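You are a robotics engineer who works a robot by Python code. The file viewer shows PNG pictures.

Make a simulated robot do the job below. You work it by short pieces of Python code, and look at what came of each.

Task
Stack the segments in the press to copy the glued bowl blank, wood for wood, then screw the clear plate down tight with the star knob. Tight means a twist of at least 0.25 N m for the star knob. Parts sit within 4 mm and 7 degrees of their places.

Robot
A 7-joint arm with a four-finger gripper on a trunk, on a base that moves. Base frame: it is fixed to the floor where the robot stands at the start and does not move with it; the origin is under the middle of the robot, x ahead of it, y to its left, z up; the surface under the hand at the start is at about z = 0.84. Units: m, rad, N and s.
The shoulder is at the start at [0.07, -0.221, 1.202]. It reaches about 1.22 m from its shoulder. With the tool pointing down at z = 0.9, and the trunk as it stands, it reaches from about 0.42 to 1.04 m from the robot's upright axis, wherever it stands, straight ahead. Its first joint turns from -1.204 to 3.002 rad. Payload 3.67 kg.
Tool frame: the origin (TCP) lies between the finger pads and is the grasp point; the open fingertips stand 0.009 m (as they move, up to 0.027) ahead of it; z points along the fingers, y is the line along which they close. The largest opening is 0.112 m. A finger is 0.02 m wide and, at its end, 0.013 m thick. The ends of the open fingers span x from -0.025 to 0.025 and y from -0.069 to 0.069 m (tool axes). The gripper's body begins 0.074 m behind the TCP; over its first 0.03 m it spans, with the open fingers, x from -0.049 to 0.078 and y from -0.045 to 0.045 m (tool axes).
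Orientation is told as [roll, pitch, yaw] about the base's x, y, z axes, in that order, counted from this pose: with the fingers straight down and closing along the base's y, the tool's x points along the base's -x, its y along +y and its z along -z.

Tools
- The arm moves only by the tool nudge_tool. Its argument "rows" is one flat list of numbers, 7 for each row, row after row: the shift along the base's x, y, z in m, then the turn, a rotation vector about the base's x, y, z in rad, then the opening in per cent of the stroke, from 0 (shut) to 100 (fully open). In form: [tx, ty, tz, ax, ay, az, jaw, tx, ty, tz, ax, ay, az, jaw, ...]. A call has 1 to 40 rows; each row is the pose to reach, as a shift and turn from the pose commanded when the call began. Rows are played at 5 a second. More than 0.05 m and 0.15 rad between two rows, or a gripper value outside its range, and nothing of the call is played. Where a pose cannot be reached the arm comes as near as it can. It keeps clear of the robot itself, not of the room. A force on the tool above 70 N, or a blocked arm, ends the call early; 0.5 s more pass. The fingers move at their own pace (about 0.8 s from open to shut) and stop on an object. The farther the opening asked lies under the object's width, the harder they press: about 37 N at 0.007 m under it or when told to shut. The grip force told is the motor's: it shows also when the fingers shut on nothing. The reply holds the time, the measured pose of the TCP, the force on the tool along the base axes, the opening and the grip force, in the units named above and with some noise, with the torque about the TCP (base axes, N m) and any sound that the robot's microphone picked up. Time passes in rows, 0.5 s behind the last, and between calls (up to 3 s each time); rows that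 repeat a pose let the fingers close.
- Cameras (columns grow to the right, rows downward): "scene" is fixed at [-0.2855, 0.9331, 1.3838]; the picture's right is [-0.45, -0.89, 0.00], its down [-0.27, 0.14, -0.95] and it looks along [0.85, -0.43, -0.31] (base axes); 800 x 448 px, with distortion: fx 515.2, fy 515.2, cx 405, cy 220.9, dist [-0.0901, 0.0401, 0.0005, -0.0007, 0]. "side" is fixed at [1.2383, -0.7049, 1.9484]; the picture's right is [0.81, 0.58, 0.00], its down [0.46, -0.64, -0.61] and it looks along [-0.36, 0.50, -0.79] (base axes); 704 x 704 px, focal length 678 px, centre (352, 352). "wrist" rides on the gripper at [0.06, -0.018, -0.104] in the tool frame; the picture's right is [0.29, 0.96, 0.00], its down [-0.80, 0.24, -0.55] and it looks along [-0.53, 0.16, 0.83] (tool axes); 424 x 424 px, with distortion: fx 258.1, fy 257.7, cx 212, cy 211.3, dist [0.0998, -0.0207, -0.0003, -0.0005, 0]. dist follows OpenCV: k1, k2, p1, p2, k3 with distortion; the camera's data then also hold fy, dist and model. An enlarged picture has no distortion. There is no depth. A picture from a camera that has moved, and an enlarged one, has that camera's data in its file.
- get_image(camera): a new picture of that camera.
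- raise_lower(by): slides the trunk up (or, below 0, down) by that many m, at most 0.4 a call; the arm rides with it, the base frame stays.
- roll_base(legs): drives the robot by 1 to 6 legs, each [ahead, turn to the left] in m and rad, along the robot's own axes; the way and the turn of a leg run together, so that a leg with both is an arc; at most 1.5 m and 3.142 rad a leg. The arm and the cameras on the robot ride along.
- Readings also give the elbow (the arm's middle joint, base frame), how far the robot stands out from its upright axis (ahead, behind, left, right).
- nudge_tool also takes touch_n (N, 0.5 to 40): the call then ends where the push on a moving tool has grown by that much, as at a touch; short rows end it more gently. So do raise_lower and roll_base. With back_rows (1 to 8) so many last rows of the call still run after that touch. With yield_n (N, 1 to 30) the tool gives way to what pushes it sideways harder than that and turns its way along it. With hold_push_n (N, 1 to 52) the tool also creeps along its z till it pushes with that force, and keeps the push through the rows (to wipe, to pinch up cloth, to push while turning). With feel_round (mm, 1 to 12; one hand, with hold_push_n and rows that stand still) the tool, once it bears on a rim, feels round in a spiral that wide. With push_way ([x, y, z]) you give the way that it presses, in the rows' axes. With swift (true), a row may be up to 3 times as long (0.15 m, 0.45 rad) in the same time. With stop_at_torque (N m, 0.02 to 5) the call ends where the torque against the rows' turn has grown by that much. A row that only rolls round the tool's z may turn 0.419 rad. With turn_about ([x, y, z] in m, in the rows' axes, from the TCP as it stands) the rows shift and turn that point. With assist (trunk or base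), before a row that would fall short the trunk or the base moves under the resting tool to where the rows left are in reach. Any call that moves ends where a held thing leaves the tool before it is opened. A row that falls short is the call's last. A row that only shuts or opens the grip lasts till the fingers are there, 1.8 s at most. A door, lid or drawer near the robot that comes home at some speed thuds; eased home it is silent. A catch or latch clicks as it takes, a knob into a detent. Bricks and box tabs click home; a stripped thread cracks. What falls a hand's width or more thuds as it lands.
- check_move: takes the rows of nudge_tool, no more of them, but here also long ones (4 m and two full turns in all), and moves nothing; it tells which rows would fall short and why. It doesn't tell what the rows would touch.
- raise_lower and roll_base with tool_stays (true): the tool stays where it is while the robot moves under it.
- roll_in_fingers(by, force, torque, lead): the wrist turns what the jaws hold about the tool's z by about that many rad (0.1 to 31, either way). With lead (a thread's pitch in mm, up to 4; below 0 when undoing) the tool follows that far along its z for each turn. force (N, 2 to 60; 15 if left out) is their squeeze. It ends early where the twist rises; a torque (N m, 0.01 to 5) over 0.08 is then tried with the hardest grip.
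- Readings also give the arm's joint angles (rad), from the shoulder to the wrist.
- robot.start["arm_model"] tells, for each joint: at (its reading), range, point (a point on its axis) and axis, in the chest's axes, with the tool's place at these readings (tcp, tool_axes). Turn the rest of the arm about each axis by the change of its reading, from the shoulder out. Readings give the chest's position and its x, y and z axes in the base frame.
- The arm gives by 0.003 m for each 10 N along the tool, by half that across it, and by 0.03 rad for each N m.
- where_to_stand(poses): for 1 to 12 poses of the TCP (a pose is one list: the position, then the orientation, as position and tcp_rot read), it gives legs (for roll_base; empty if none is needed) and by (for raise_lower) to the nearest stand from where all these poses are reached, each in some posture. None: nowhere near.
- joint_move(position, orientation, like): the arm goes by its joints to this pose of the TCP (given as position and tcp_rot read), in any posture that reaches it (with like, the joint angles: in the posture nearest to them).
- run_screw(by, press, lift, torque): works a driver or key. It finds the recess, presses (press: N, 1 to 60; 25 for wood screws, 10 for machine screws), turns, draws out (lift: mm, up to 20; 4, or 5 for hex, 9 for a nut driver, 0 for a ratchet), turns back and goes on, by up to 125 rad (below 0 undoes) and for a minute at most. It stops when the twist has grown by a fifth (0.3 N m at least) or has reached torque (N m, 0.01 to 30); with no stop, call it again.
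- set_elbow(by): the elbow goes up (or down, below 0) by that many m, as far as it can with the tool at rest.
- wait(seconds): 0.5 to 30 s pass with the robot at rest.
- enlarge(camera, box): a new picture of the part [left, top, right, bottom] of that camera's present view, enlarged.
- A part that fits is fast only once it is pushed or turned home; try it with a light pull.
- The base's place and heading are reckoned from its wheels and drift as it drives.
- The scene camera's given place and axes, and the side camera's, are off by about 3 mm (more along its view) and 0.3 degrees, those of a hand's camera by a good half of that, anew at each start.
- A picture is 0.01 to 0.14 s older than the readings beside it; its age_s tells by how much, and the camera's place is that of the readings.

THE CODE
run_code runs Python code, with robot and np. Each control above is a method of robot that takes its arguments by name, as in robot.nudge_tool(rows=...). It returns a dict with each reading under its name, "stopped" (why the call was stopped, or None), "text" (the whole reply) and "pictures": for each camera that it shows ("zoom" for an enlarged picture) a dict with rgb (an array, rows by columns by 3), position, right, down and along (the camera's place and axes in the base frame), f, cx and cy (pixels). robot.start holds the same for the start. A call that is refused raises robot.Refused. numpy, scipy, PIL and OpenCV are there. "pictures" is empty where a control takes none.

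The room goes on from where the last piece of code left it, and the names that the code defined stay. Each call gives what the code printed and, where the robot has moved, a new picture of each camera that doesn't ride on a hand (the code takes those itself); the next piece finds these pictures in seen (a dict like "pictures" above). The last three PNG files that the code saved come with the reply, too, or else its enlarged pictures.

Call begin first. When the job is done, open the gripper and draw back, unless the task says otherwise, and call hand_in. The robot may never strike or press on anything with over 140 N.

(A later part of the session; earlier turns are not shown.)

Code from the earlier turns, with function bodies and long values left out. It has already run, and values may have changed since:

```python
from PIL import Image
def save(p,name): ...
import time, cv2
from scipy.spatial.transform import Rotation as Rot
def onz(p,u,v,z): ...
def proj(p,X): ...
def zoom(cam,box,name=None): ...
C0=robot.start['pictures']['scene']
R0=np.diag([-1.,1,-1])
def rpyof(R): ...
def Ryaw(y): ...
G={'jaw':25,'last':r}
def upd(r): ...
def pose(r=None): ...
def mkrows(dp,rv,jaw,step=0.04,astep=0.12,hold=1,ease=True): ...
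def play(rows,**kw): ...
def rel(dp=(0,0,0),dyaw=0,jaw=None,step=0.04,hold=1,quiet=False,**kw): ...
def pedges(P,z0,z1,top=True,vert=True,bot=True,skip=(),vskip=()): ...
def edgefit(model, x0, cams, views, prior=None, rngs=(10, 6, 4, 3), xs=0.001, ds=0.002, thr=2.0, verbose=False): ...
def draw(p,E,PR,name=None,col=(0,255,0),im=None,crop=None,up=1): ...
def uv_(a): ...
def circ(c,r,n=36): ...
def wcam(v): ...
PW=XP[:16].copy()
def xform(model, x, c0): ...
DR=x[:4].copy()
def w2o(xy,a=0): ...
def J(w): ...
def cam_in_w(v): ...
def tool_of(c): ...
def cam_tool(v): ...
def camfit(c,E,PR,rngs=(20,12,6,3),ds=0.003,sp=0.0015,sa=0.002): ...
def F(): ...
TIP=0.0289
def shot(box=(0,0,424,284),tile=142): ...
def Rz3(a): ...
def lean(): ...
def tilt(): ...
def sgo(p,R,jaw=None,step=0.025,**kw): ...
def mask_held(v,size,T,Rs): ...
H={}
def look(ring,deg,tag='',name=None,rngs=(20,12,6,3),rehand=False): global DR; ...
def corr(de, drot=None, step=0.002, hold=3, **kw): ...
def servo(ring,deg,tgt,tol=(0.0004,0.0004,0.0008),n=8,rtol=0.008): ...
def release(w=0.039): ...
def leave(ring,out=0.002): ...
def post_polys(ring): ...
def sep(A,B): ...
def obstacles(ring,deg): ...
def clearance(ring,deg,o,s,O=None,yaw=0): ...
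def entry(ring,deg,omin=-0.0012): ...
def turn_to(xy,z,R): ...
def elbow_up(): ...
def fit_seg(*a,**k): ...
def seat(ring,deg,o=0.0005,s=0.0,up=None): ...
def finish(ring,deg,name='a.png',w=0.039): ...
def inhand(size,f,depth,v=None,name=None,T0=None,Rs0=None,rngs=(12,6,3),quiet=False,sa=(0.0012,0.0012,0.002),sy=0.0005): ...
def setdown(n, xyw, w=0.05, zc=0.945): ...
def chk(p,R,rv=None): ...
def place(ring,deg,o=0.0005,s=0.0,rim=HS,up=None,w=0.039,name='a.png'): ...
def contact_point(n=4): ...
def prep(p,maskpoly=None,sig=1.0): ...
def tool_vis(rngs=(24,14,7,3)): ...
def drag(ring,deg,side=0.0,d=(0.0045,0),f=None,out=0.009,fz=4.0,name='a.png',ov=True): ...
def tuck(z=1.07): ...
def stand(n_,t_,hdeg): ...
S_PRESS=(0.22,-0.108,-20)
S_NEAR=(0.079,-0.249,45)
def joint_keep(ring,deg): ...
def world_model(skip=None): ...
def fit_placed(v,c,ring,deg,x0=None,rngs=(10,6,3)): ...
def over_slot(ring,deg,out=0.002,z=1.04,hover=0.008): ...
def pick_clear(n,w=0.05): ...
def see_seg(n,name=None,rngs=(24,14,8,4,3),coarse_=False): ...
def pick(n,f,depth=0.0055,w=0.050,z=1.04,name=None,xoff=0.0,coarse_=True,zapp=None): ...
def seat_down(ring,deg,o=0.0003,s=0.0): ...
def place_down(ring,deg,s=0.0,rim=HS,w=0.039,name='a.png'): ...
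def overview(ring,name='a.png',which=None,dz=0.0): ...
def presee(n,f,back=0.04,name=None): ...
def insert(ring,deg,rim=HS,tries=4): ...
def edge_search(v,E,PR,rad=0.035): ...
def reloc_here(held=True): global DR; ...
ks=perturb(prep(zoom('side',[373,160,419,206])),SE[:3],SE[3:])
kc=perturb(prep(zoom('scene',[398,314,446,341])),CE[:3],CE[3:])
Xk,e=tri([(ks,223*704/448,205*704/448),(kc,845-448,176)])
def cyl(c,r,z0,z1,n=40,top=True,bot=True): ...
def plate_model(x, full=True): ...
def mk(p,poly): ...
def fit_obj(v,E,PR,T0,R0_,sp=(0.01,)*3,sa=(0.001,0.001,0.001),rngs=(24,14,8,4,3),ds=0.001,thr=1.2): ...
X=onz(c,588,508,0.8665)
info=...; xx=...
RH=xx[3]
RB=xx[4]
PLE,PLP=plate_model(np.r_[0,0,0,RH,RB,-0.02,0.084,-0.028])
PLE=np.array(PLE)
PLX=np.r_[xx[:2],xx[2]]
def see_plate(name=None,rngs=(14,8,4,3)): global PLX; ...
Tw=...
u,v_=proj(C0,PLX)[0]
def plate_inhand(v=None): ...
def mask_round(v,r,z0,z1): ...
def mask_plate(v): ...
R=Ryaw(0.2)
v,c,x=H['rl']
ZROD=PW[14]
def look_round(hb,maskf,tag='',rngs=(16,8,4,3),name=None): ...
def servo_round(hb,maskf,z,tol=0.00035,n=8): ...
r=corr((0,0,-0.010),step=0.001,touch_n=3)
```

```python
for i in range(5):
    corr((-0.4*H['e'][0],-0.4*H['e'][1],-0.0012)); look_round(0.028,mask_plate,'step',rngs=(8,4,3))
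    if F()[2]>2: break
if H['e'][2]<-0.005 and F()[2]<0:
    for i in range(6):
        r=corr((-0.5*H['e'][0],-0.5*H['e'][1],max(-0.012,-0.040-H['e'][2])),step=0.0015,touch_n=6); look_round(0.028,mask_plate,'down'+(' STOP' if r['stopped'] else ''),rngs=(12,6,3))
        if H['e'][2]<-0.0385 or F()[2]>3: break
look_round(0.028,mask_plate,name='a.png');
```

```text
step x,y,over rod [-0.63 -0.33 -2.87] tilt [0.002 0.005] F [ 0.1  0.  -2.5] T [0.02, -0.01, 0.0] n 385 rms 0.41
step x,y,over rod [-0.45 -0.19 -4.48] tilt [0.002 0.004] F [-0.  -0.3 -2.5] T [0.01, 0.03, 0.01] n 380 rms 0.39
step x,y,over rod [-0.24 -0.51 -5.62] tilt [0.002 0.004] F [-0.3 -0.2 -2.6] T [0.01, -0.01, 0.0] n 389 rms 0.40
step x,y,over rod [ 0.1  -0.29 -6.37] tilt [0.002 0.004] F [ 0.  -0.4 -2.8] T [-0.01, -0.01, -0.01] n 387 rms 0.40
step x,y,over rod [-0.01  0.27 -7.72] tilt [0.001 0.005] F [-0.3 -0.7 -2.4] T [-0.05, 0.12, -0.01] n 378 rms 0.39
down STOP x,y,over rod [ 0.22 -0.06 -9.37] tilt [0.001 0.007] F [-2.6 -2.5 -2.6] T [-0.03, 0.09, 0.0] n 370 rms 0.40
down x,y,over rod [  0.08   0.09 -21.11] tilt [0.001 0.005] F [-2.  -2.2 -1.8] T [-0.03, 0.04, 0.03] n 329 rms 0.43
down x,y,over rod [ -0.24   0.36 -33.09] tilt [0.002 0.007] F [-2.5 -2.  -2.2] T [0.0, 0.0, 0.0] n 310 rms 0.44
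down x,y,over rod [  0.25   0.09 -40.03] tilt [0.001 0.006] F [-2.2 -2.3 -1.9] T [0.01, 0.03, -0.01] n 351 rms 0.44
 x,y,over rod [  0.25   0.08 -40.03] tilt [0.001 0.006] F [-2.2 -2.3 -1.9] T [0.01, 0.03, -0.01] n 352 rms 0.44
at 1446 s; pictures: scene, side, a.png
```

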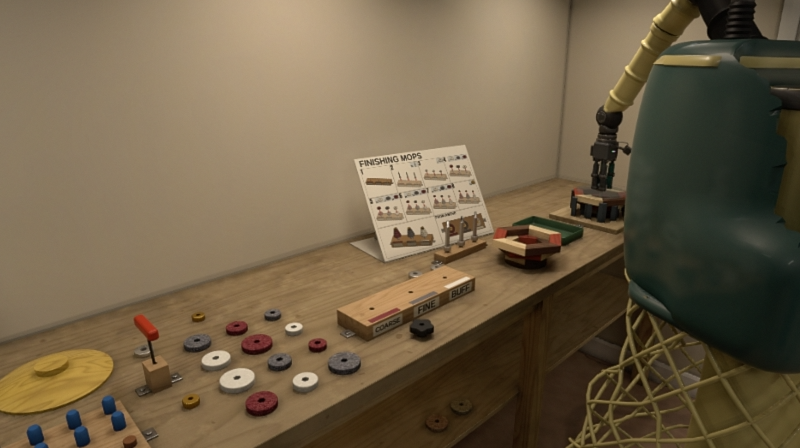

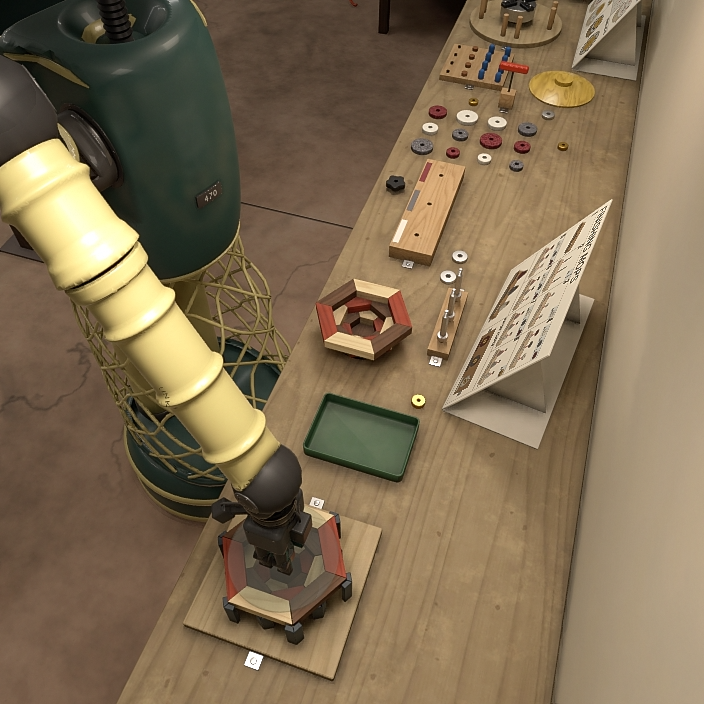

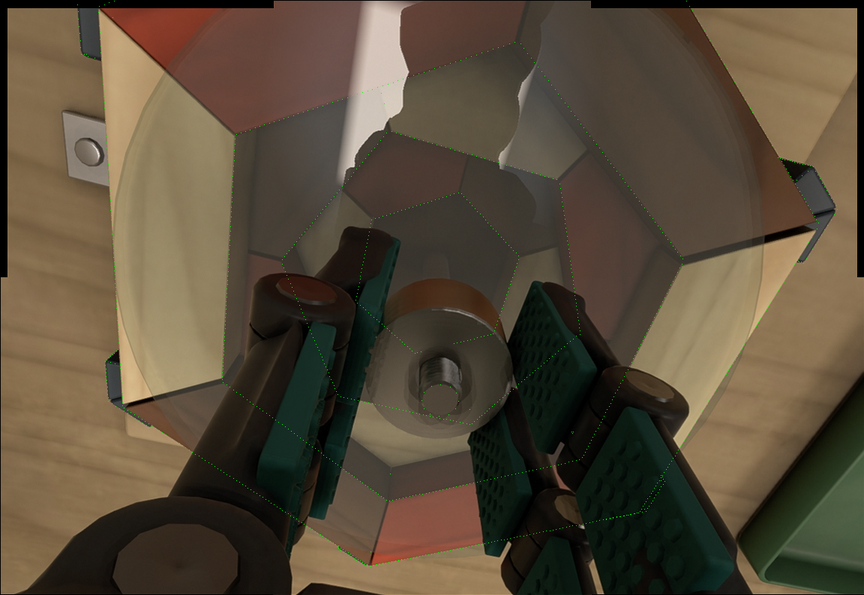

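```python
corr((-0.0008,-0.0008,0)); look_round(0.028,mask_plate,'relieve',rngs=(8,4,3))
for i in range(4):
    r=corr((0,0,-0.003 if i==0 else -0.001),step=0.0007,touch_n=4); upd(robot.wait(seconds=0.5)); look_round(0.028,mask_plate,'rest'+(' STOP' if r['stopped'] else ''),rngs=(8,4,3))
    if F()[2]>0.5: break
assert F()[2]>-0.5 and H['e'][2]<-0.042
release(0.056); rel((0,0,0.02),step=0.005,quiet=True,hold=0); rel((0,0,0.07),step=0.015,quiet=True)
overview(2,'a.png',dz=0.0)
stand(*S_NEAR)
zoom('scene',[560,172,650,226],'b.png')
xy,_=w2o(Xk[:2]); R=Ryaw(1.3); turn_to(xy,1.04,R); elbow_up(); sgo(np.r_[xy,0.93],R,step=0.02,hold=2)
v=shot((106,0,318,212),106); save(v,'c.png'); KV=v
```

```text
relieve x,y,over rod [ -0.11   0.29 -40.39] tilt [0.001 0.005] F [-0.6 -0.1 -2.4] T [-0.03, -0.02, 0.02] n 353 rms 0.43
rest x,y,over rod [  0.28  -0.28 -42.45] tilt [-0.001  0.003] F [ 0.2  0.3 -0.9] T [-0.1, -0.06, 0.03] n 339 rms 0.44
rest x,y,over rod [ -0.4   -0.31 -42.46] tilt [-0.002  0.003] F [0.5 0.  0.8] T [-0.21, -0.04, 0.04] n 347 rms 0.47
open 0.0558 [-0.09  0.06 -0.22] []
  placed r3@210: out 0.53 side - yaw -0.03 dz 0.13 n 164 rms 0.54
  placed r3@270: out 0.08 side - yaw -0.14 dz -0.33 n 168 rms 0.26
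  placed r3@330: out 0.46 side - yaw -0.23 dz -0.14 n 168 rms 0.15
  placed r3@30: out 0.75 side - yaw 0.12 dz -0.13 n 168 rms 0.15
  placed r3@90: out 0.68 side - yaw 0.14 dz -0.26 n 168 rms 0.19
  placed r3@150: out 0.66 side - yaw 0.04 dz -0.12 n 159 rms 0.37
base [0.1339, -0.2111, 1.043] nt [ 0.0661 -0.2411] stop None
at 1472 s; pictures: scene, side, a.png, b.png, c.png
```

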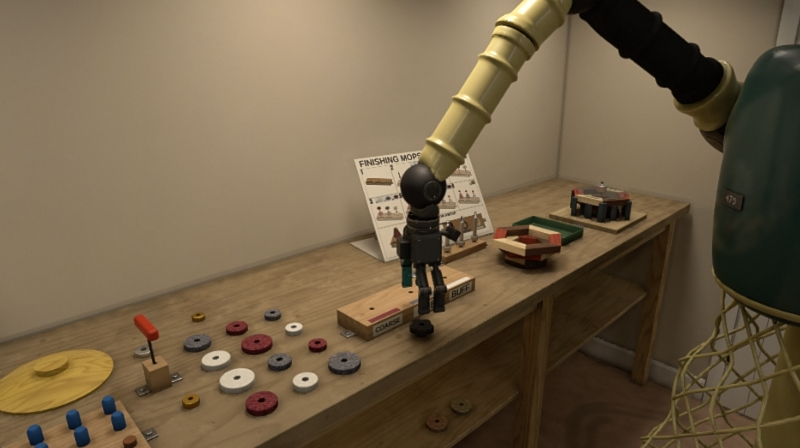

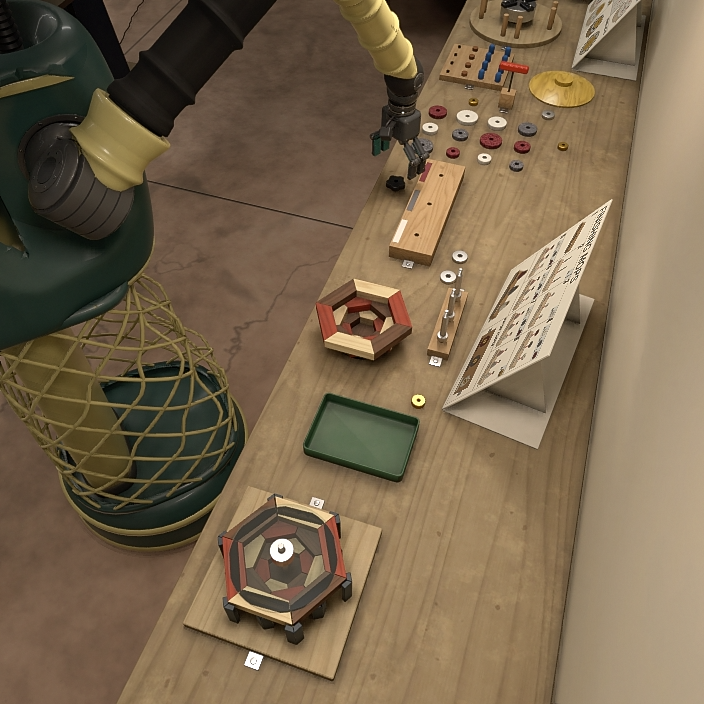

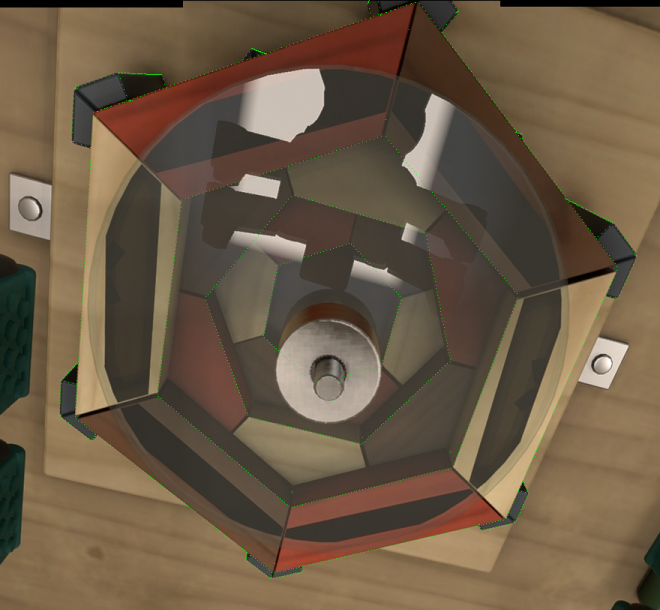

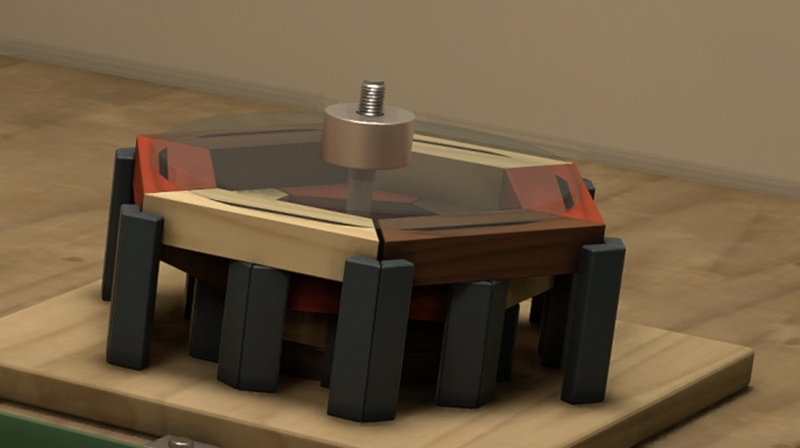

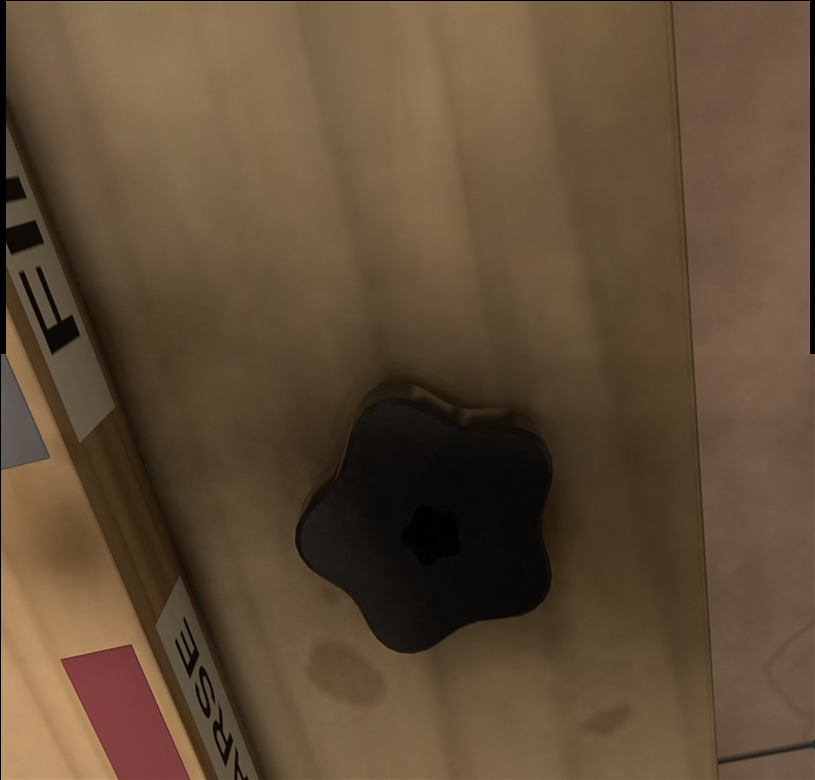

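```python
def star(c,a,r0,amp,a2=0,n=60):
    th=np.arange(n)*2*np.pi/n; return c+(r0+amp*np.cos(5*th)+a2*np.cos(10*th))[:,None]*np.stack([np.cos(th+a),np.sin(th+a)],1)
def knob_model(x):
    # cx,cy,a,r0,amp,a2,ztop,zbot
    P=star(x[:2],x[2],x[3],x[4],x[5]); return pedges(P,x[7],x[6],vert=False),[(circ(x[:2],x[3]-x[4],20),x[7],x[6])]
c=wcam(KV); pts=np.array([onz(c,*q,0.8635)[:2] for q in[(296,537),(388,399),(544,443),(544,603),(406,652)]]); kc0=pts.mean(0)
angs=np.arctan2(*(pts-kc0).T[::-1]); a0=np.angle(np.exp(5j*angs).mean())/5; print(kc0,np.linalg.norm(pts-kc0,axis=1),np.degrees(a0),onz(c,432,535,0.864))
xk,info=edgefit(knob_model,np.r_[kc0,a0,0.023,0.002,0,0.863,0.850],lambda x,i:c,[c],lambda x:np.array([(x[6]-0.863)/0.0001,(x[7]-0.850)/0.0005]),rngs=(8,5,3),ds=0.001,thr=1.2); print(xk,info['n'],info['rms'])
im1=draw(c,*knob_model(xk),crop=(230,330,630,730))
xs,info=edgefit(lambda x:knob_model(np.r_[x[:3],xk[3:6],x[3:5]]),np.r_[Xk[:2],xk[2]-DR[2],0.862,0.849],lambda x,i:[ks,kc][i],[0,1],rngs=(20,12,6),ds=0.001,thr=1.0); print(xs,info['rms'])
im2=draw(kc,*knob_model(np.r_[xs[:3],xk[3:6],xs[3:5]]),crop=(150,40,650,440))
b=[onz(kc,765-448,340,0.8385),onz(kc,921-448,340,0.8385)]; print('boss dia',np.linalg.norm(b[0]-b[1]))
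Image.fromarray(np.hstack([im1,im2])).save('a.png')
zoom('scene',[594,176,612,190],'b.png');
```

```text
[0.5408 0.469 ] [0.0256 0.0249 0.0246 0.0252 0.0252] 4.259610567484354 [0.5415 0.4693 0.864 ]
[0.5414 0.4694 0.0881 0.0227 0.0028 0.     0.863  0.851 ] [162] 0.4216489449733411
[0.5218 0.4815 0.1433 0.8623 0.8493] 1.2784557949187545
boss dia 0.021289715416337042
at 1472 s; pictures: a.png, b.png
```

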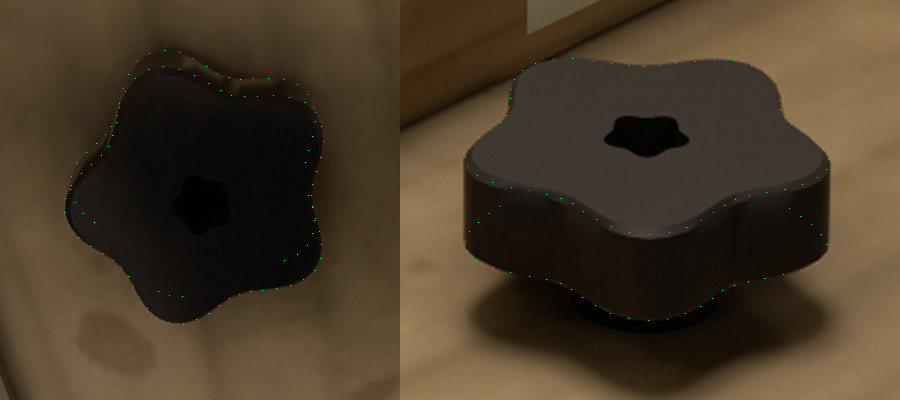

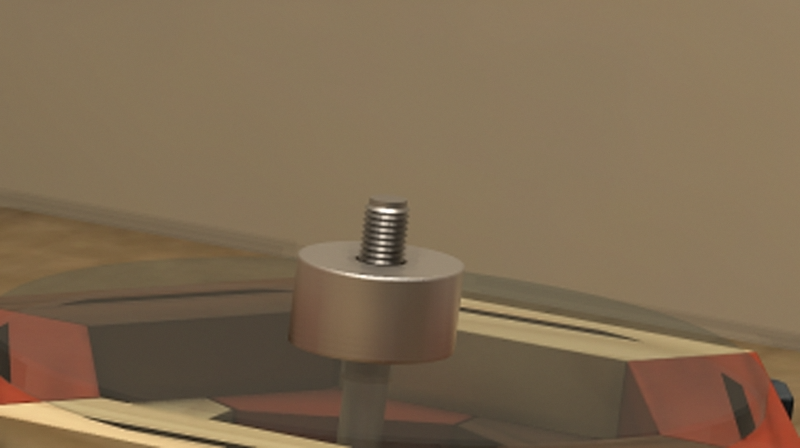

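```python
KE,KP=knob_model(np.r_[0,0,0,xk[3:6],-0.001,-0.013]); KE=np.array(KE)
KX=np.r_[xk[:2],0.864]; KA=xk[2]+np.radians(288)   # heading of the lobe that goes to the -y side
def see_knob(name=None,rngs=(12,6,3)):
    global KX,KA
    v=shot((106,0,318,240),106); p,R=tool_of(wcam(v))
    T,Rs,info=fit_obj(v,KE,KP,R.T@(KX-p),R.T@Rz3(KA),sp=(0.005,0.005,0.001),sa=(0.001,0.001,0.05),rngs=rngs); Tw=R@T; KX=p+Tw; KA=np.arctan2(*(R@Rs)[[1,0],0])
    print('knob rel',(Tw*1000).round(2),KX,round(KA,3),info['n'],round(info['rms'],2))
    if name: draw(info['cam'],*info['mod'],name)
    return Tw,p,R
R=Ryaw(KA+np.pi/2); print(np.degrees(rpyof(R)))
G['jaw']=J(0.066); turn_to(KX[:2],0.93,R); upd(robot.wait(seconds=0.5)); Tw,p,Rc=see_knob()
for it in range(5):
    R=Ryaw(KA+np.pi/2); d=Tw+[0,0,TIP-0.0145]+0.0008*np.r_[uv_(KA),0]; assert np.linalg.norm(d[:2])<0.006
    if np.linalg.norm(d[:2])<0.0007 and abs(d[2])<0.001: break
    rv=Rot.from_matrix(R@pose()[1].T).as_rotvec(); r=play(mkrows(d*(1 if it==0 else 0.8),rv*0.7,G['jaw'],0.006,hold=3)); assert np.linalg.norm(F())<3
    Tw,p,Rc=see_knob()
r=rel((0,0,0),jaw=J(0.037),hold=3)
r=rel((0,0,0.025),step=0.005,hold=3)
def knob_inhand(name=None):
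    v=shot((106,40,318,252),106); N=R0@Rz3(-np.pi/2)
    T,Rs,info=fit_obj(v,KE,KP,H.get('KT',np.array([0,0.0008,0.0144])),H.get('KR',N),sp=(0.003,0.003,0.0007),sa=(0.003,0.003,0.05),rngs=(12,6,3))
    print('knob in hand',(T*1000).round(2),Rot.from_matrix(Rs@N.T).as_rotvec(),info['n'],round(info['rms'],2)); H['KT']=H['PT']=T; H['KR']=H['PR']=Rs
    if name: draw(info['cam'],*info['mod'],name)
knob_inhand('a.png')
```

```text
[ 0.      0.     23.0482]
knob rel [ -1.17  -1.09 -66.43] [0.5403 0.4696 0.8654] -1.169 [155] 0.36
knob rel [  0.27   1.15 -14.64] [0.5417 0.4697 0.8653] -1.169 [145] 0.35
knob rel [  0.12   0.86 -14.3 ] [0.5425 0.4688 0.8642] -1.167 [142] 0.37
t 1481.0 pos [0.5411, 0.4688, 0.8781] rot [-0.01, -0.001, 0.401] F [-0.23, -0.18, 0.0] T [0.01, -0.01, 0.03] w 0.0435 gf 36.4 stop None {}
t 1483.1 pos [0.5416, 0.468, 0.9042] rot [-0.01, -0.001, 0.401] F [-0.38, 0.19, -0.28] T [-0.01, 0.03, -0.02] w 0.0435 gf 36.4 stop None {}
knob in hand [-0.45 -0.17 14.14] [ 0.0023  0.0002 -0.0069] [99] 0.53
at 1483 s; pictures: scene, side, a.png
```

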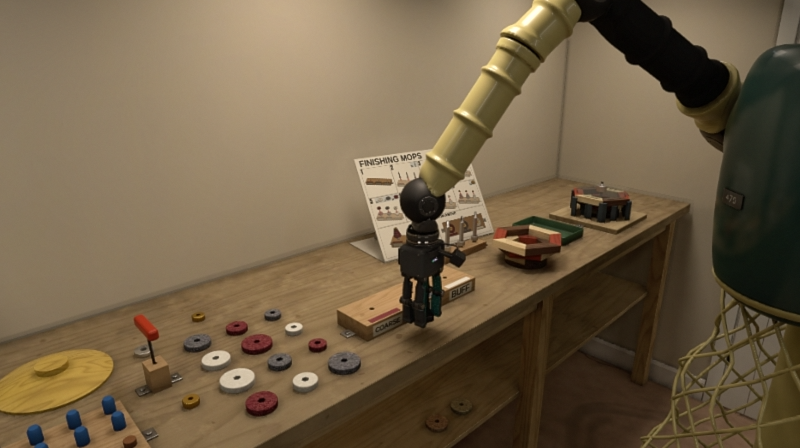

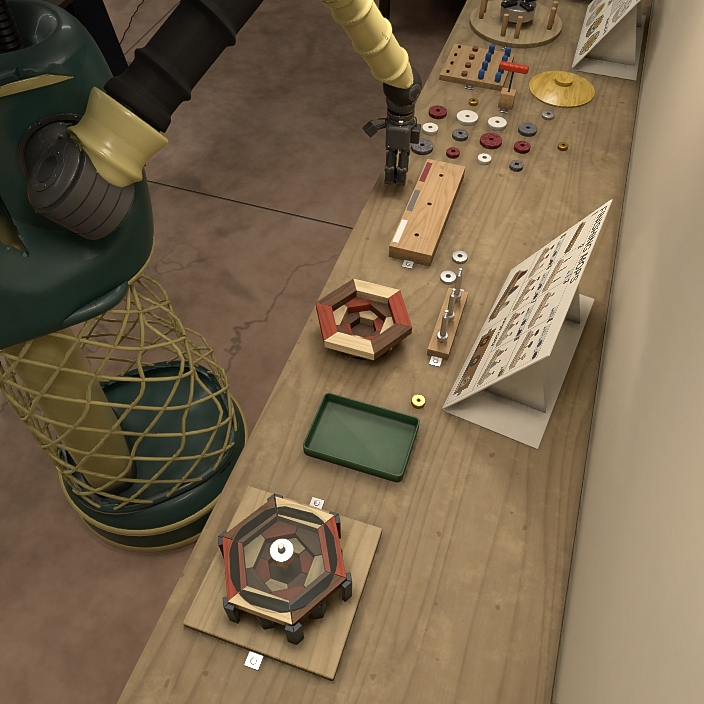

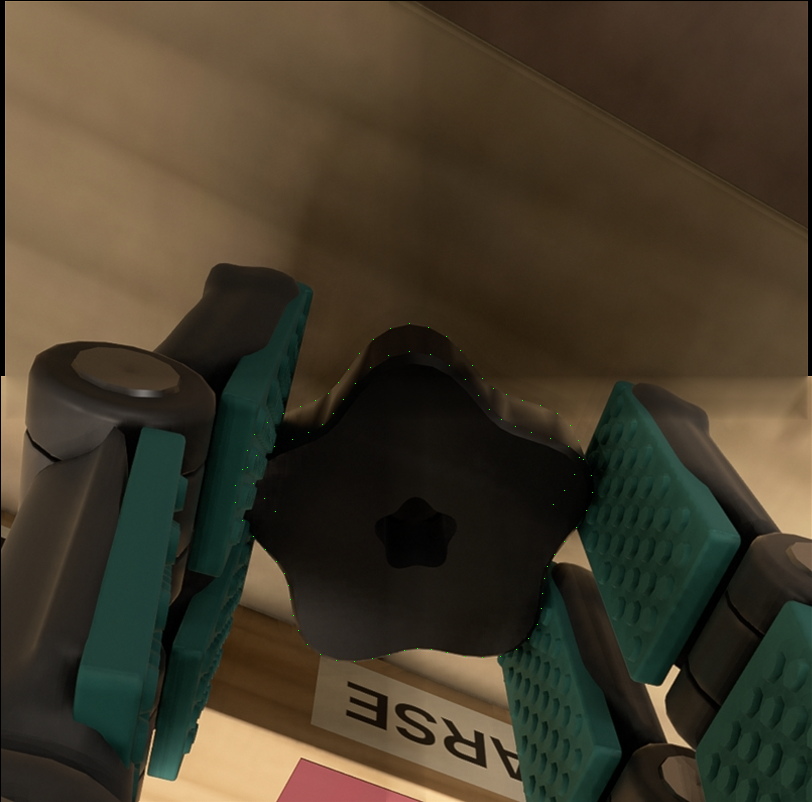

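```python
rel((0,0,0.16),step=0.02,quiet=True)
stand(*S_PRESS)
_wm=world_model
def world_model(skip=None):
    E,PR=_wm(skip); return E,PR+[(circ(PW[:2],0.0185,16),0.936,0.959)]
def mask_knob(v): return mask_round(v,0.027,0.001,-0.024)
R=Ryaw(1.2); turn_to(w2o(PW[:2])[0],1.06,R); elbow_up(); upd(robot.wait(seconds=0.6))
reloc_here(mask_knob); knob_inhand(); lean()
look_round(0.024,mask_knob,'start'); corr(np.array([0,0,0.008])-H['e'],step=0.008); look_round(0.024,mask_knob,'near')
servo_round(0.024,mask_knob,0.002,tol=0.0004)
r=corr((0,0,-0.010),step=0.001,touch_n=3); print(r['text']); look_round(0.024,mask_knob,'enter',name='a.png')
zoom('scene',[580,160,626,200],'b.png');
```

```text
base [0.2353, -0.0252, -0.1] nt [ 0.2176 -0.0931] stop None
DR [-0.0327 -0.0318 -0.0538  0.0009] score 1.57 [285] 0.37
knob in hand [-0.41 -0.14 13.97] [ 0.0049 -0.0003 -0.0043] [98] 0.44
chest [0.2322, -0.0322, 1.2468] up [0.0001, -0.0006, 1.0] base [0.2353, -0.0252, -0.1] q [2.529, 0.595, 0.164, 1.862, -0.826, -0.845, -0.892] elbow [0.5295, -0.571, 1.5798]
start x,y,over rod [ 1.47 -2.48 46.8 ] tilt [-0.003 -0.002] F [ 0.5 -0.1 -0. ] T [0.03, 0.03, 0.02] n 437 rms 0.37
near x,y,over rod [-0.28  0.06  7.9 ] tilt [-0.002 -0.002] F [ 0.1 -0.2 -0.5] T [0.03, -0.01, -0.01] n 407 rms 0.36
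 servo x,y,over rod [-0.25  0.23  2.04] tilt [-0.002 -0.001] F [ 0.1 -0.2 -0.6] T [0.04, -0.02, 0.03] n 399 rms 0.38
t: 1504.2
position: [0.8928, -0.4855, 1.0113]
tcp_rot: [0.004, 0.002, 1.208]
force: [-1.1, -1.2, -0.3]
ft_torque: [-0.05, 0.01, 0.0]
gripper_width: 0.0435
grip_force: 36.1
joint angles: [2.459, 0.59, 0.162, 1.869, -0.862, -0.775, -0.871]
elbow: [0.555, -0.5714, 1.5606]
joints allow a turn about the tool's z of: [5.236, -2.269]
trunk travel left (down, up): [-0.694, 0.146]
robot x, y, heading: [0.2353, -0.0252, -0.1]
stands out: [0.772, 0.28, 0.3, 0.598]
chest position: [0.2323, -0.0323, 1.246]
chest axes: [[0.9951, -0.0989, -0.0003], [0.0989, 0.9951, 0.0007], [0.0002, -0.0008, 1.0]]
stopped in row 4: the force on the tool changed by as much as was asked; the commanded pose now lies on the row's line, as far along as the tool got
enter x,y,over rod [ 0.18 -0.03  0.18] tilt [-0.002 -0.002] F [-1.1 -1.2 -0.3] T [-0.05, 0.01, 0.0] n 395 rms 0.38
at 1504 s; pictures: scene, side, a.png, b.png
```

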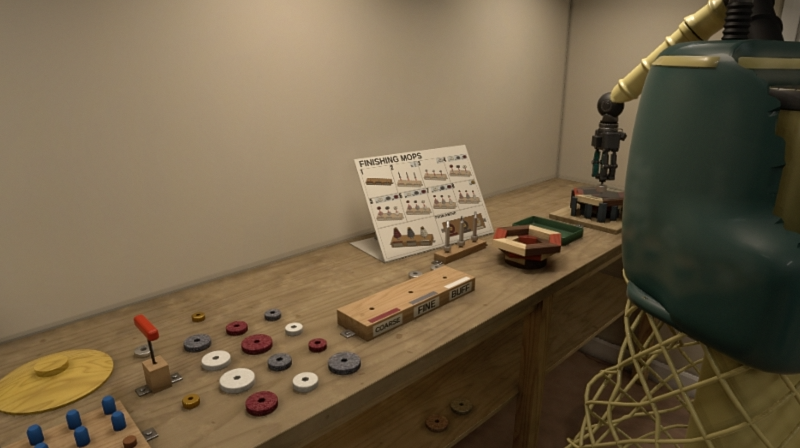

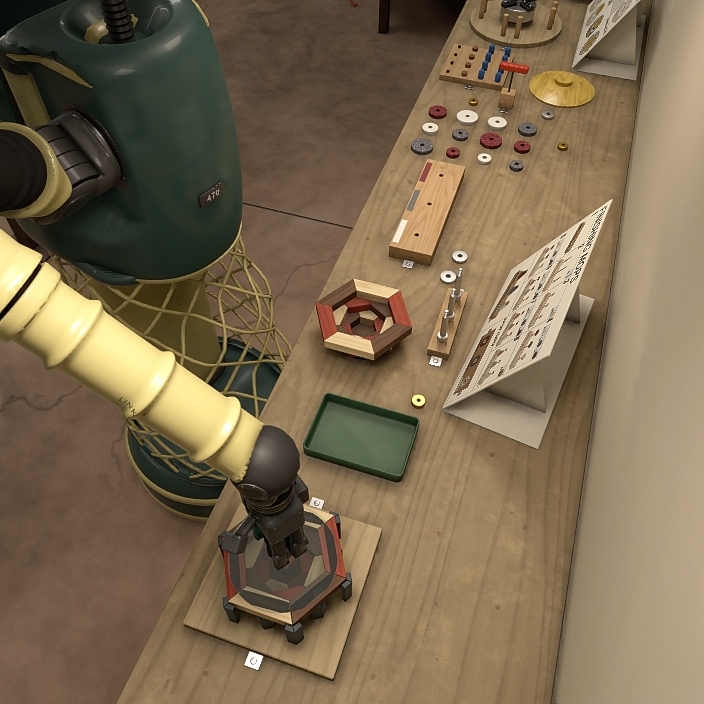

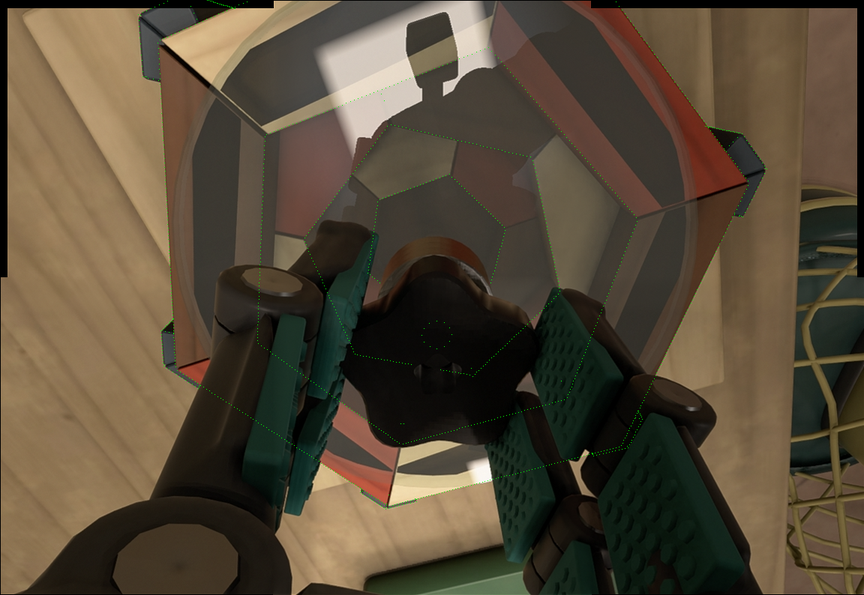

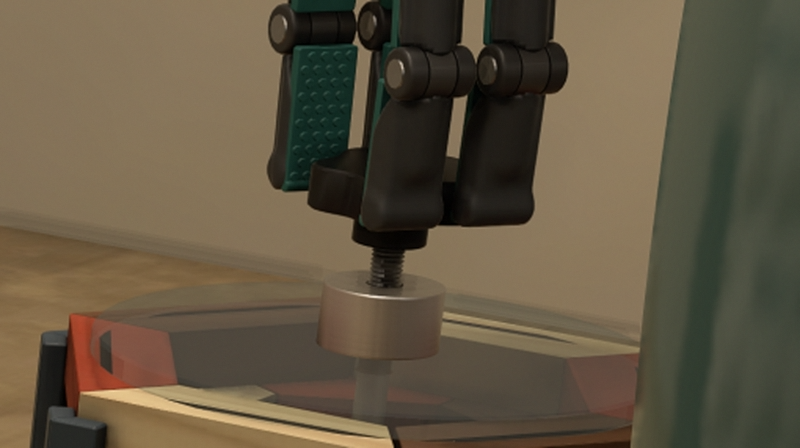

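```python
C0xy=np.array([-0.0003,-0.0004])
for i in range(8):
    d=np.clip(0.0002*F()[:2],-0.0005,0.0005)
    corr((d[0],d[1],-0.0008)); look_round(0.024,mask_knob,'step',rngs=(8,4,3))
    if F()[2]>4: break
zoom('scene',[580,160,626,200],'b.png');
```

```text
step x,y,over rod [-0.39  0.05 -0.33] tilt [-0.002 -0.002] F [ 0.1 -0.3 -0.4] T [0.02, 0.0, 0.0] n 396 rms 0.39
step x,y,over rod [-0.17 -0.81 -0.99] tilt [-0.002 -0.002] F [-0.  -0.4 -0.3] T [0.0, -0.02, 0.0] n 397 rms 0.42
step x,y,over rod [-0.17 -0.52 -2.28] tilt [-0.002 -0.002] F [ 0.4 -0.  -0.6] T [-0.01, 0.03, 0.01] n 397 rms 0.39
step x,y,over rod [-0.17 -0.49 -2.19] tilt [-0.002 -0.002] F [-0.1  0.2 -0.6] T [0.02, 0.02, 0.0] n 397 rms 0.39
step x,y,over rod [-0.23 -0.31 -3.36] tilt [-0.002 -0.002] F [ 0.4 -0.2 -0.2] T [0.0, -0.02, 0.0] n 396 rms 0.40
step x,y,over rod [-0.14 -0.42 -3.47] tilt [-0.002 -0.002] F [ 0.  -0.  -0.5] T [-0.02, -0.01, 0.01] n 394 rms 0.40
step x,y,over rod [-0.07 -0.22 -4.88] tilt [-0.002 -0.002] F [-0.   0.  -0.4] T [0.0, -0.03, 0.01] n 393 rms 0.41
step x,y,over rod [-0.18 -0.23 -5.99] tilt [-0.003 -0.002] F [-0.6 -0.  -0.4] T [-0.02, -0.04, -0.04] n 392 rms 0.41
at 1512 s; pictures: scene, side, b.png
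```

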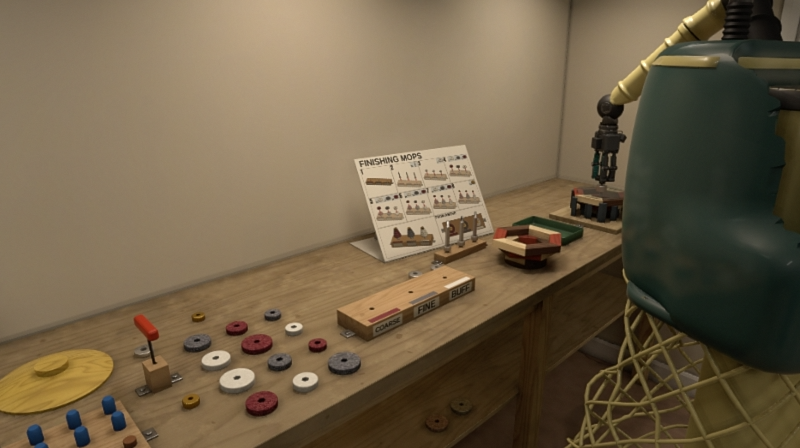

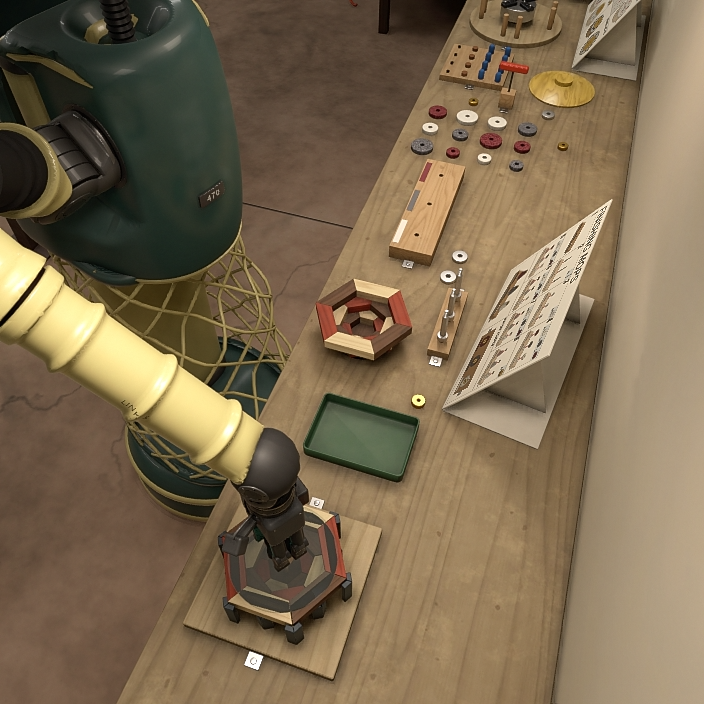

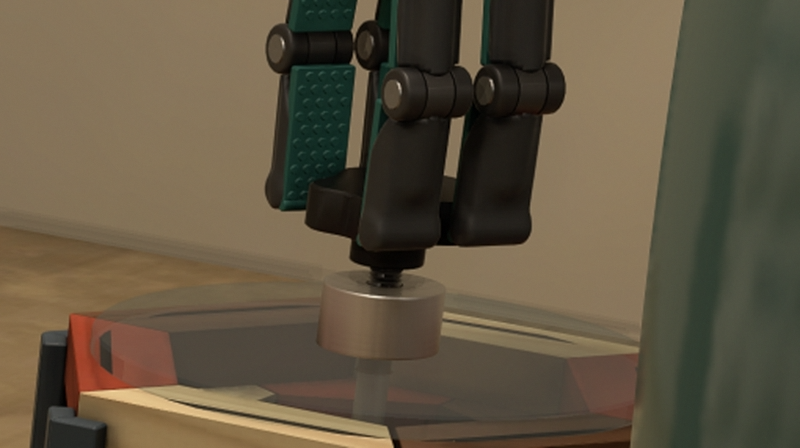

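```python
for i in range(14):
    d=np.clip(0.0002*F()[:2],-0.0005,0.0005)
    corr((d[0],d[1],-0.0008)); look_round(0.024,mask_knob,'step',rngs=(8,4,3))
    if F()[2]>3.5: break
print(G['last']['text'])
zoom('scene',[580,160,626,200],'b.png');
```

```text
step x,y,over rod [-0.07 -0.67 -7.09] tilt [-0.001  0.   ] F [-0.1  0.1 -0.8] T [0.03, 0.06, 0.0] n 388 rms 0.40
step x,y,over rod [-0.06 -0.68 -7.09] tilt [-0.001 -0.   ] F [-0.3  0.4 -1.2] T [0.06, 0.06, -0.01] n 388 rms 0.41
step x,y,over rod [-0.08 -0.68 -7.1 ] tilt [-0.001 -0.001] F [1.8 0.3 1. ] T [0.05, 0.06, 0.02] n 390 rms 0.42
step x,y,over rod [-0.06 -0.66 -7.09] tilt [-0.002 -0.   ] F [ 1.5 -2.7  3.7] T [0.01, 0.07, -0.02] n 388 rms 0.41
t: 1515.1
position: [0.8937, -0.4855, 1.0047]
tcp_rot: [0.003, 0.002, 1.206]
force: [1.5, -2.8, 4.5]
mean force: [1.53, -2.68, 3.67]
ft_torque: [0.01, 0.07, -0.02]
gripper_width: 0.0435
grip_force: 36.2
joint angles: [2.447, 0.59, 0.161, 1.868, -0.864, -0.764, -0.871]
elbow: [0.5533, -0.5693, 1.5583]
joints allow a turn about the tool's z of: [5.236, -2.269]
trunk travel left (down, up): [-0.694, 0.146]
robot x, y, heading: [0.2353, -0.0252, -0.1]
stands out: [0.772, 0.28, 0.3, 0.597]
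chest position: [0.2321, -0.0322, 1.246]
chest axes: [[0.9951, -0.0991, -0.0001], [0.0991, 0.9951, 0.0006], [0.0001, -0.0006, 1.0]]
at 1515 s; pictures: scene, side, b.png
```

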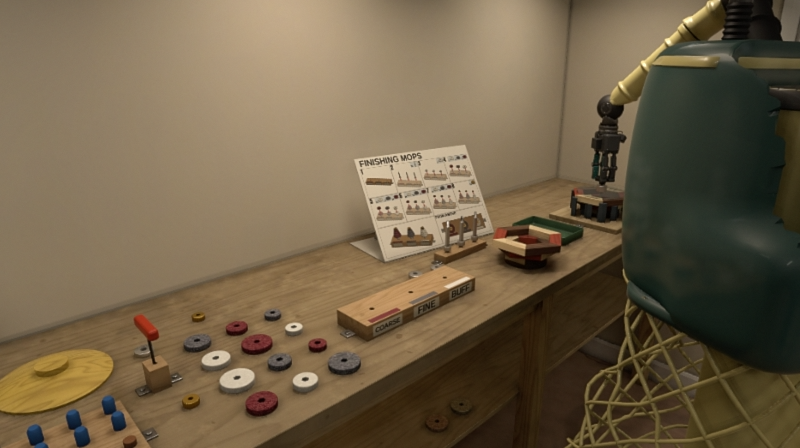

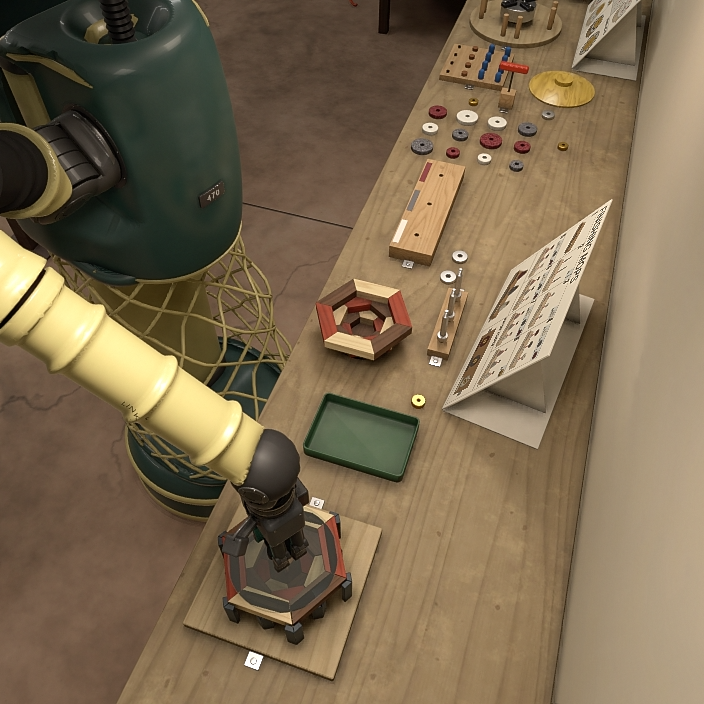

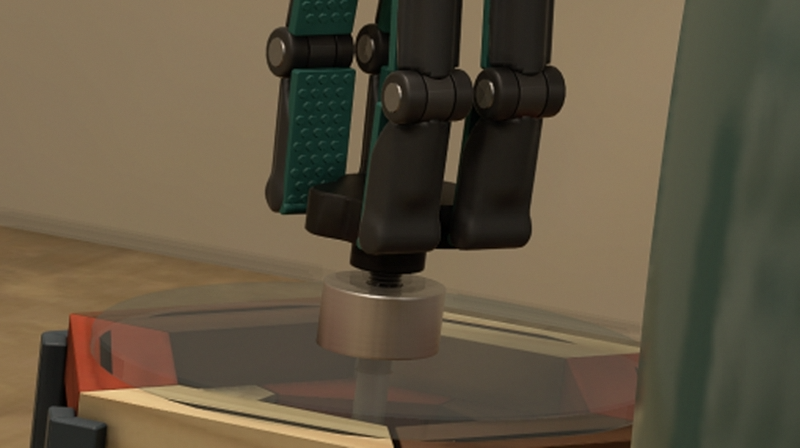

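```python
def turn(ang,pitch=0.0015,tq=0.15,step=0.12,dxy=(0,0),extra=0.0):
    n=int(np.ceil(abs(ang)/step)); s=list(np.arange(1,n+1)/n)+[1,1]
    rows=[[dxy[0]*min(1,a*3),dxy[1]*min(1,a*3),-(pitch*ang/(2*np.pi)+extra)*a,0,0,-ang*a,G['jaw']] for a in s]
    r=play(rows,stop_at_torque=tq); print([l for l in r['text'].split('\n') if not l.startswith(('t:','position','tcp_rot','force','mean','ft_','grip','joint ang','elbow','trunk','robot','stands','chest'))]); return r
for i in range(3):
    r=turn(1.0,dxy=np.clip(0.00015*F()[:2],-0.0005,0.0005)); look_round(0.024,mask_knob,'turn',rngs=(16,8,4,3))
    if r['stopped']: break
knob_inhand(); lean()
zoom('scene',[580,160,626,200],'b.png');
```

```text
["joints allow a turn about the tool's z of: [4.363, -3.316]"]
turn x,y,over rod [-0.68 -0.48 -7.35] tilt [0.003 0.   ] F [-2.1  2.1  3.6] T [0.09, 0.12, 0.06] n 380 rms 0.40
["joints allow a turn about the tool's z of: [3.316, -4.363]"]
turn x,y,over rod [-0.67  0.39 -7.57] tilt [ 0.004 -0.002] F [-0.3  1.3  2.9] T [0.0, 0.02, 0.07] n 384 rms 0.40
["joints allow a turn about the tool's z of: [2.269, -5.411]"]
turn x,y,over rod [-0.03  0.74 -7.82] tilt [ 0.002 -0.004] F [2.  3.8 3.6] T [0.05, -0.03, 0.02] n 383 rms 0.33
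knob in hand [-0.41 -0.16 14.34] [ 0.0055 -0.0005 -0.0019] [98] 0.37
chest [0.2325, -0.0322, 1.2456] up [0.0001, 0.0, 1.0] base [0.2353, -0.0252, -0.1] q [2.416, 0.058, -0.281, 1.873, 0.281, -0.564, 1.21] elbow [0.6457, -0.3355, 1.6093]
at 1522 s; pictures: scene, side, b.png
```

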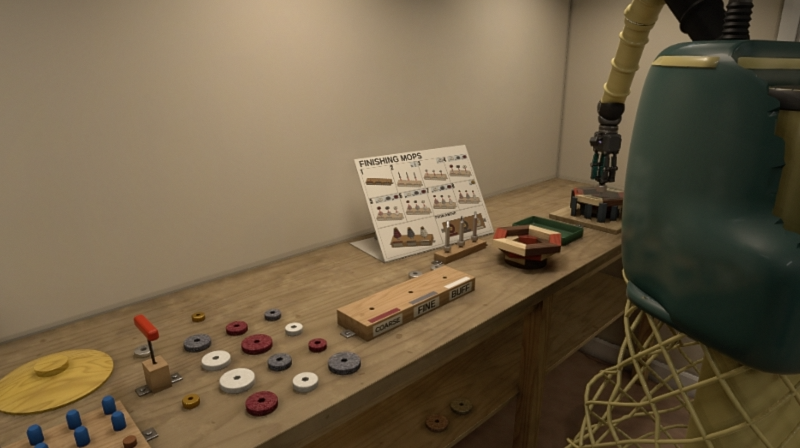

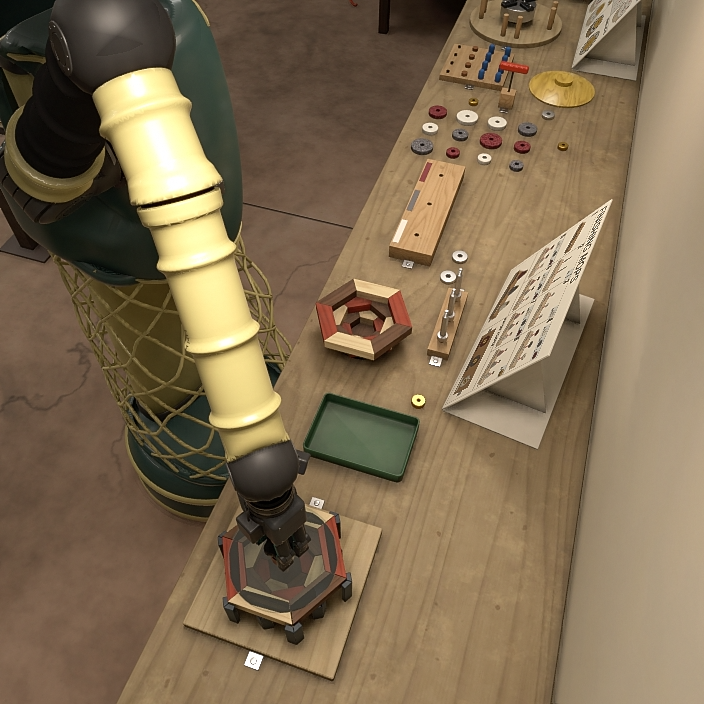

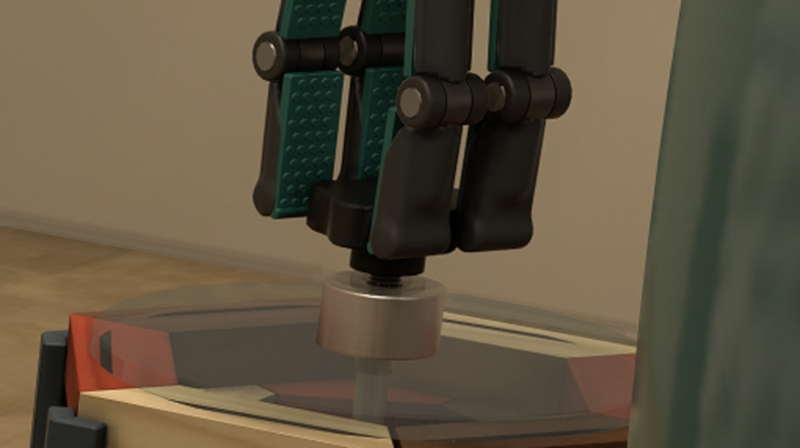

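```python
def turn(ang,pitch=0.0015,tq=0.15,step=0.12,dxy=(0,0),extra=0.0):
    n=int(np.ceil(abs(ang)/step)); s=list(np.arange(1,n+1)/n)+[1,1]
    rows=[[dxy[0]*min(1,a*3),dxy[1]*min(1,a*3),-(pitch*ang/(2*np.pi)+extra)*a,0,0,-ang*a,G['jaw']] for a in s]
    r=play(rows,stop_at_torque=tq)
    ex=[l for l in r['text'].split('\n') if not l.startswith(('t:','position','tcp_rot','force','mean','ft_','grip','joint','elbow','trunk','robot','stands','chest'))]
    if ex: print(ex)
    return r
def yawnow(): return rpyof(pose()[1])[2]
def regrip(back):
    zk=H['e'][2]
    rel((0,0,0),jaw=J(0.060),hold=2,quiet=True)
    r=rel((0,0,0),dyaw=back,hold=2,quiet=True); assert not r['stopped']
    for it in range(3):
        look_round(0.024,mask_knob,' open',rngs=(20,10,5,3))
        d=np.r_[C0xy,zk]-H['e']
        if np.linalg.norm(d[:2])<0.0007 and abs(d[2])<0.0008: break
        corr(d*0.8,-H['er']*(np.abs(H['er'])>0.004)*0.6)
    r=rel((0,0,0),jaw=J(0.037),hold=3,quiet=True); print(' grip',r['gripper_width'],r['grip_force'],F())
total=3.0
H['PR']=R0.copy(); H['PT']=np.array([-0.0003,-0.0001,0.0141])
for k in range(4):
    regrip(3*2*np.pi/5); y0=yawnow()
    r=turn(3*2*np.pi/5); total+=(y0-yawnow())%(2*np.pi)
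    look_round(0.024,mask_knob,'turned %.1f'%total,rngs=(16,8,4,3))
    if r['stopped']: break
lean(); zoom('scene',[580,160,626,200],'b.png');
```

```text
open x,y,over rod [-0.16 -0.32 -9.79] tilt [-0.005  0.006] F [-0.4  0.1  0. ] T [0.02, -0.01, -0.01] n 450 rms 0.46
 open x,y,over rod [ 0.03 -0.65 -8.18] tilt [-0.004  0.006] F [ 0.1 -0.1 -0.1] T [0.0, -0.05, -0.02] n 449 rms 0.45
 grip 0.0434 36.3 [1.94 0.64 0.67]
turned 6.8 x,y,over rod [-0.03  0.26 -9.  ] tilt [0.001 0.001] F [ 1.3  4.  -0. ] T [-0.2, -0.01, 0.08] n 385 rms 0.32
 open x,y,over rod [-0.3  -0.54 -9.52] tilt [-0.003  0.004] F [-0.1 -0.  -0.3] T [-0.01, -0.03, -0.04] n 455 rms 0.45
 grip 0.0434 35.9 [1.75 0.13 0.95]
turned 10.5 x,y,over rod [ 0.22  1.13 -9.35] tilt [ 0.003 -0.005] F [0.1 3.7 0.6] T [0.22, -0.17, 0.04] n 383 rms 0.33
 open x,y,over rod [-0.6  -1.08 -9.68] tilt [-0.     0.004] F [ 0.   0.3 -0. ] T [0.02, 0.0, 0.0] n 451 rms 0.44
 open x,y,over rod [-0.12  0.01 -9.65] tilt [-0.001  0.004] F [-0.1  0.4 -0.2] T [0.01, -0.01, 0.0] n 450 rms 0.46
 grip 0.0437 36.4 [1.66 0.19 0.78]
turned 14.3 x,y,over rod [-0.09 -0.07 -9.58] tilt [-0.    -0.002] F [2.7 0.2 1.6] T [0.0, -0.02, 0.0] n 386 rms 0.34
 open x,y,over rod [ -0.08   0.12 -10.25] tilt [0.001 0.003] F [-0.  -0.2 -0. ] T [0.03, -0.02, -0.01] n 451 rms 0.46
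 grip 0.0433 36.5 [ 0.8  -0.37  0.9 ]
turned 18.1 x,y,over rod [ -0.02   0.39 -11.06] tilt [-0.001  0.   ] F [-0.3  1.3  0.9] T [0.0, -0.03, 0.0] n 386 rms 0.32
chest [0.2339, -0.0332, 1.2475] up [0.0, -0.0003, 1.0] base [0.2353, -0.0252, -0.1] q [2.412, 0.073, -0.265, 1.868, 0.229, -0.562, 1.262] elbow [0.6461, -0.3445, 1.6111]
at 1592 s; pictures: scene, side, b.png
```

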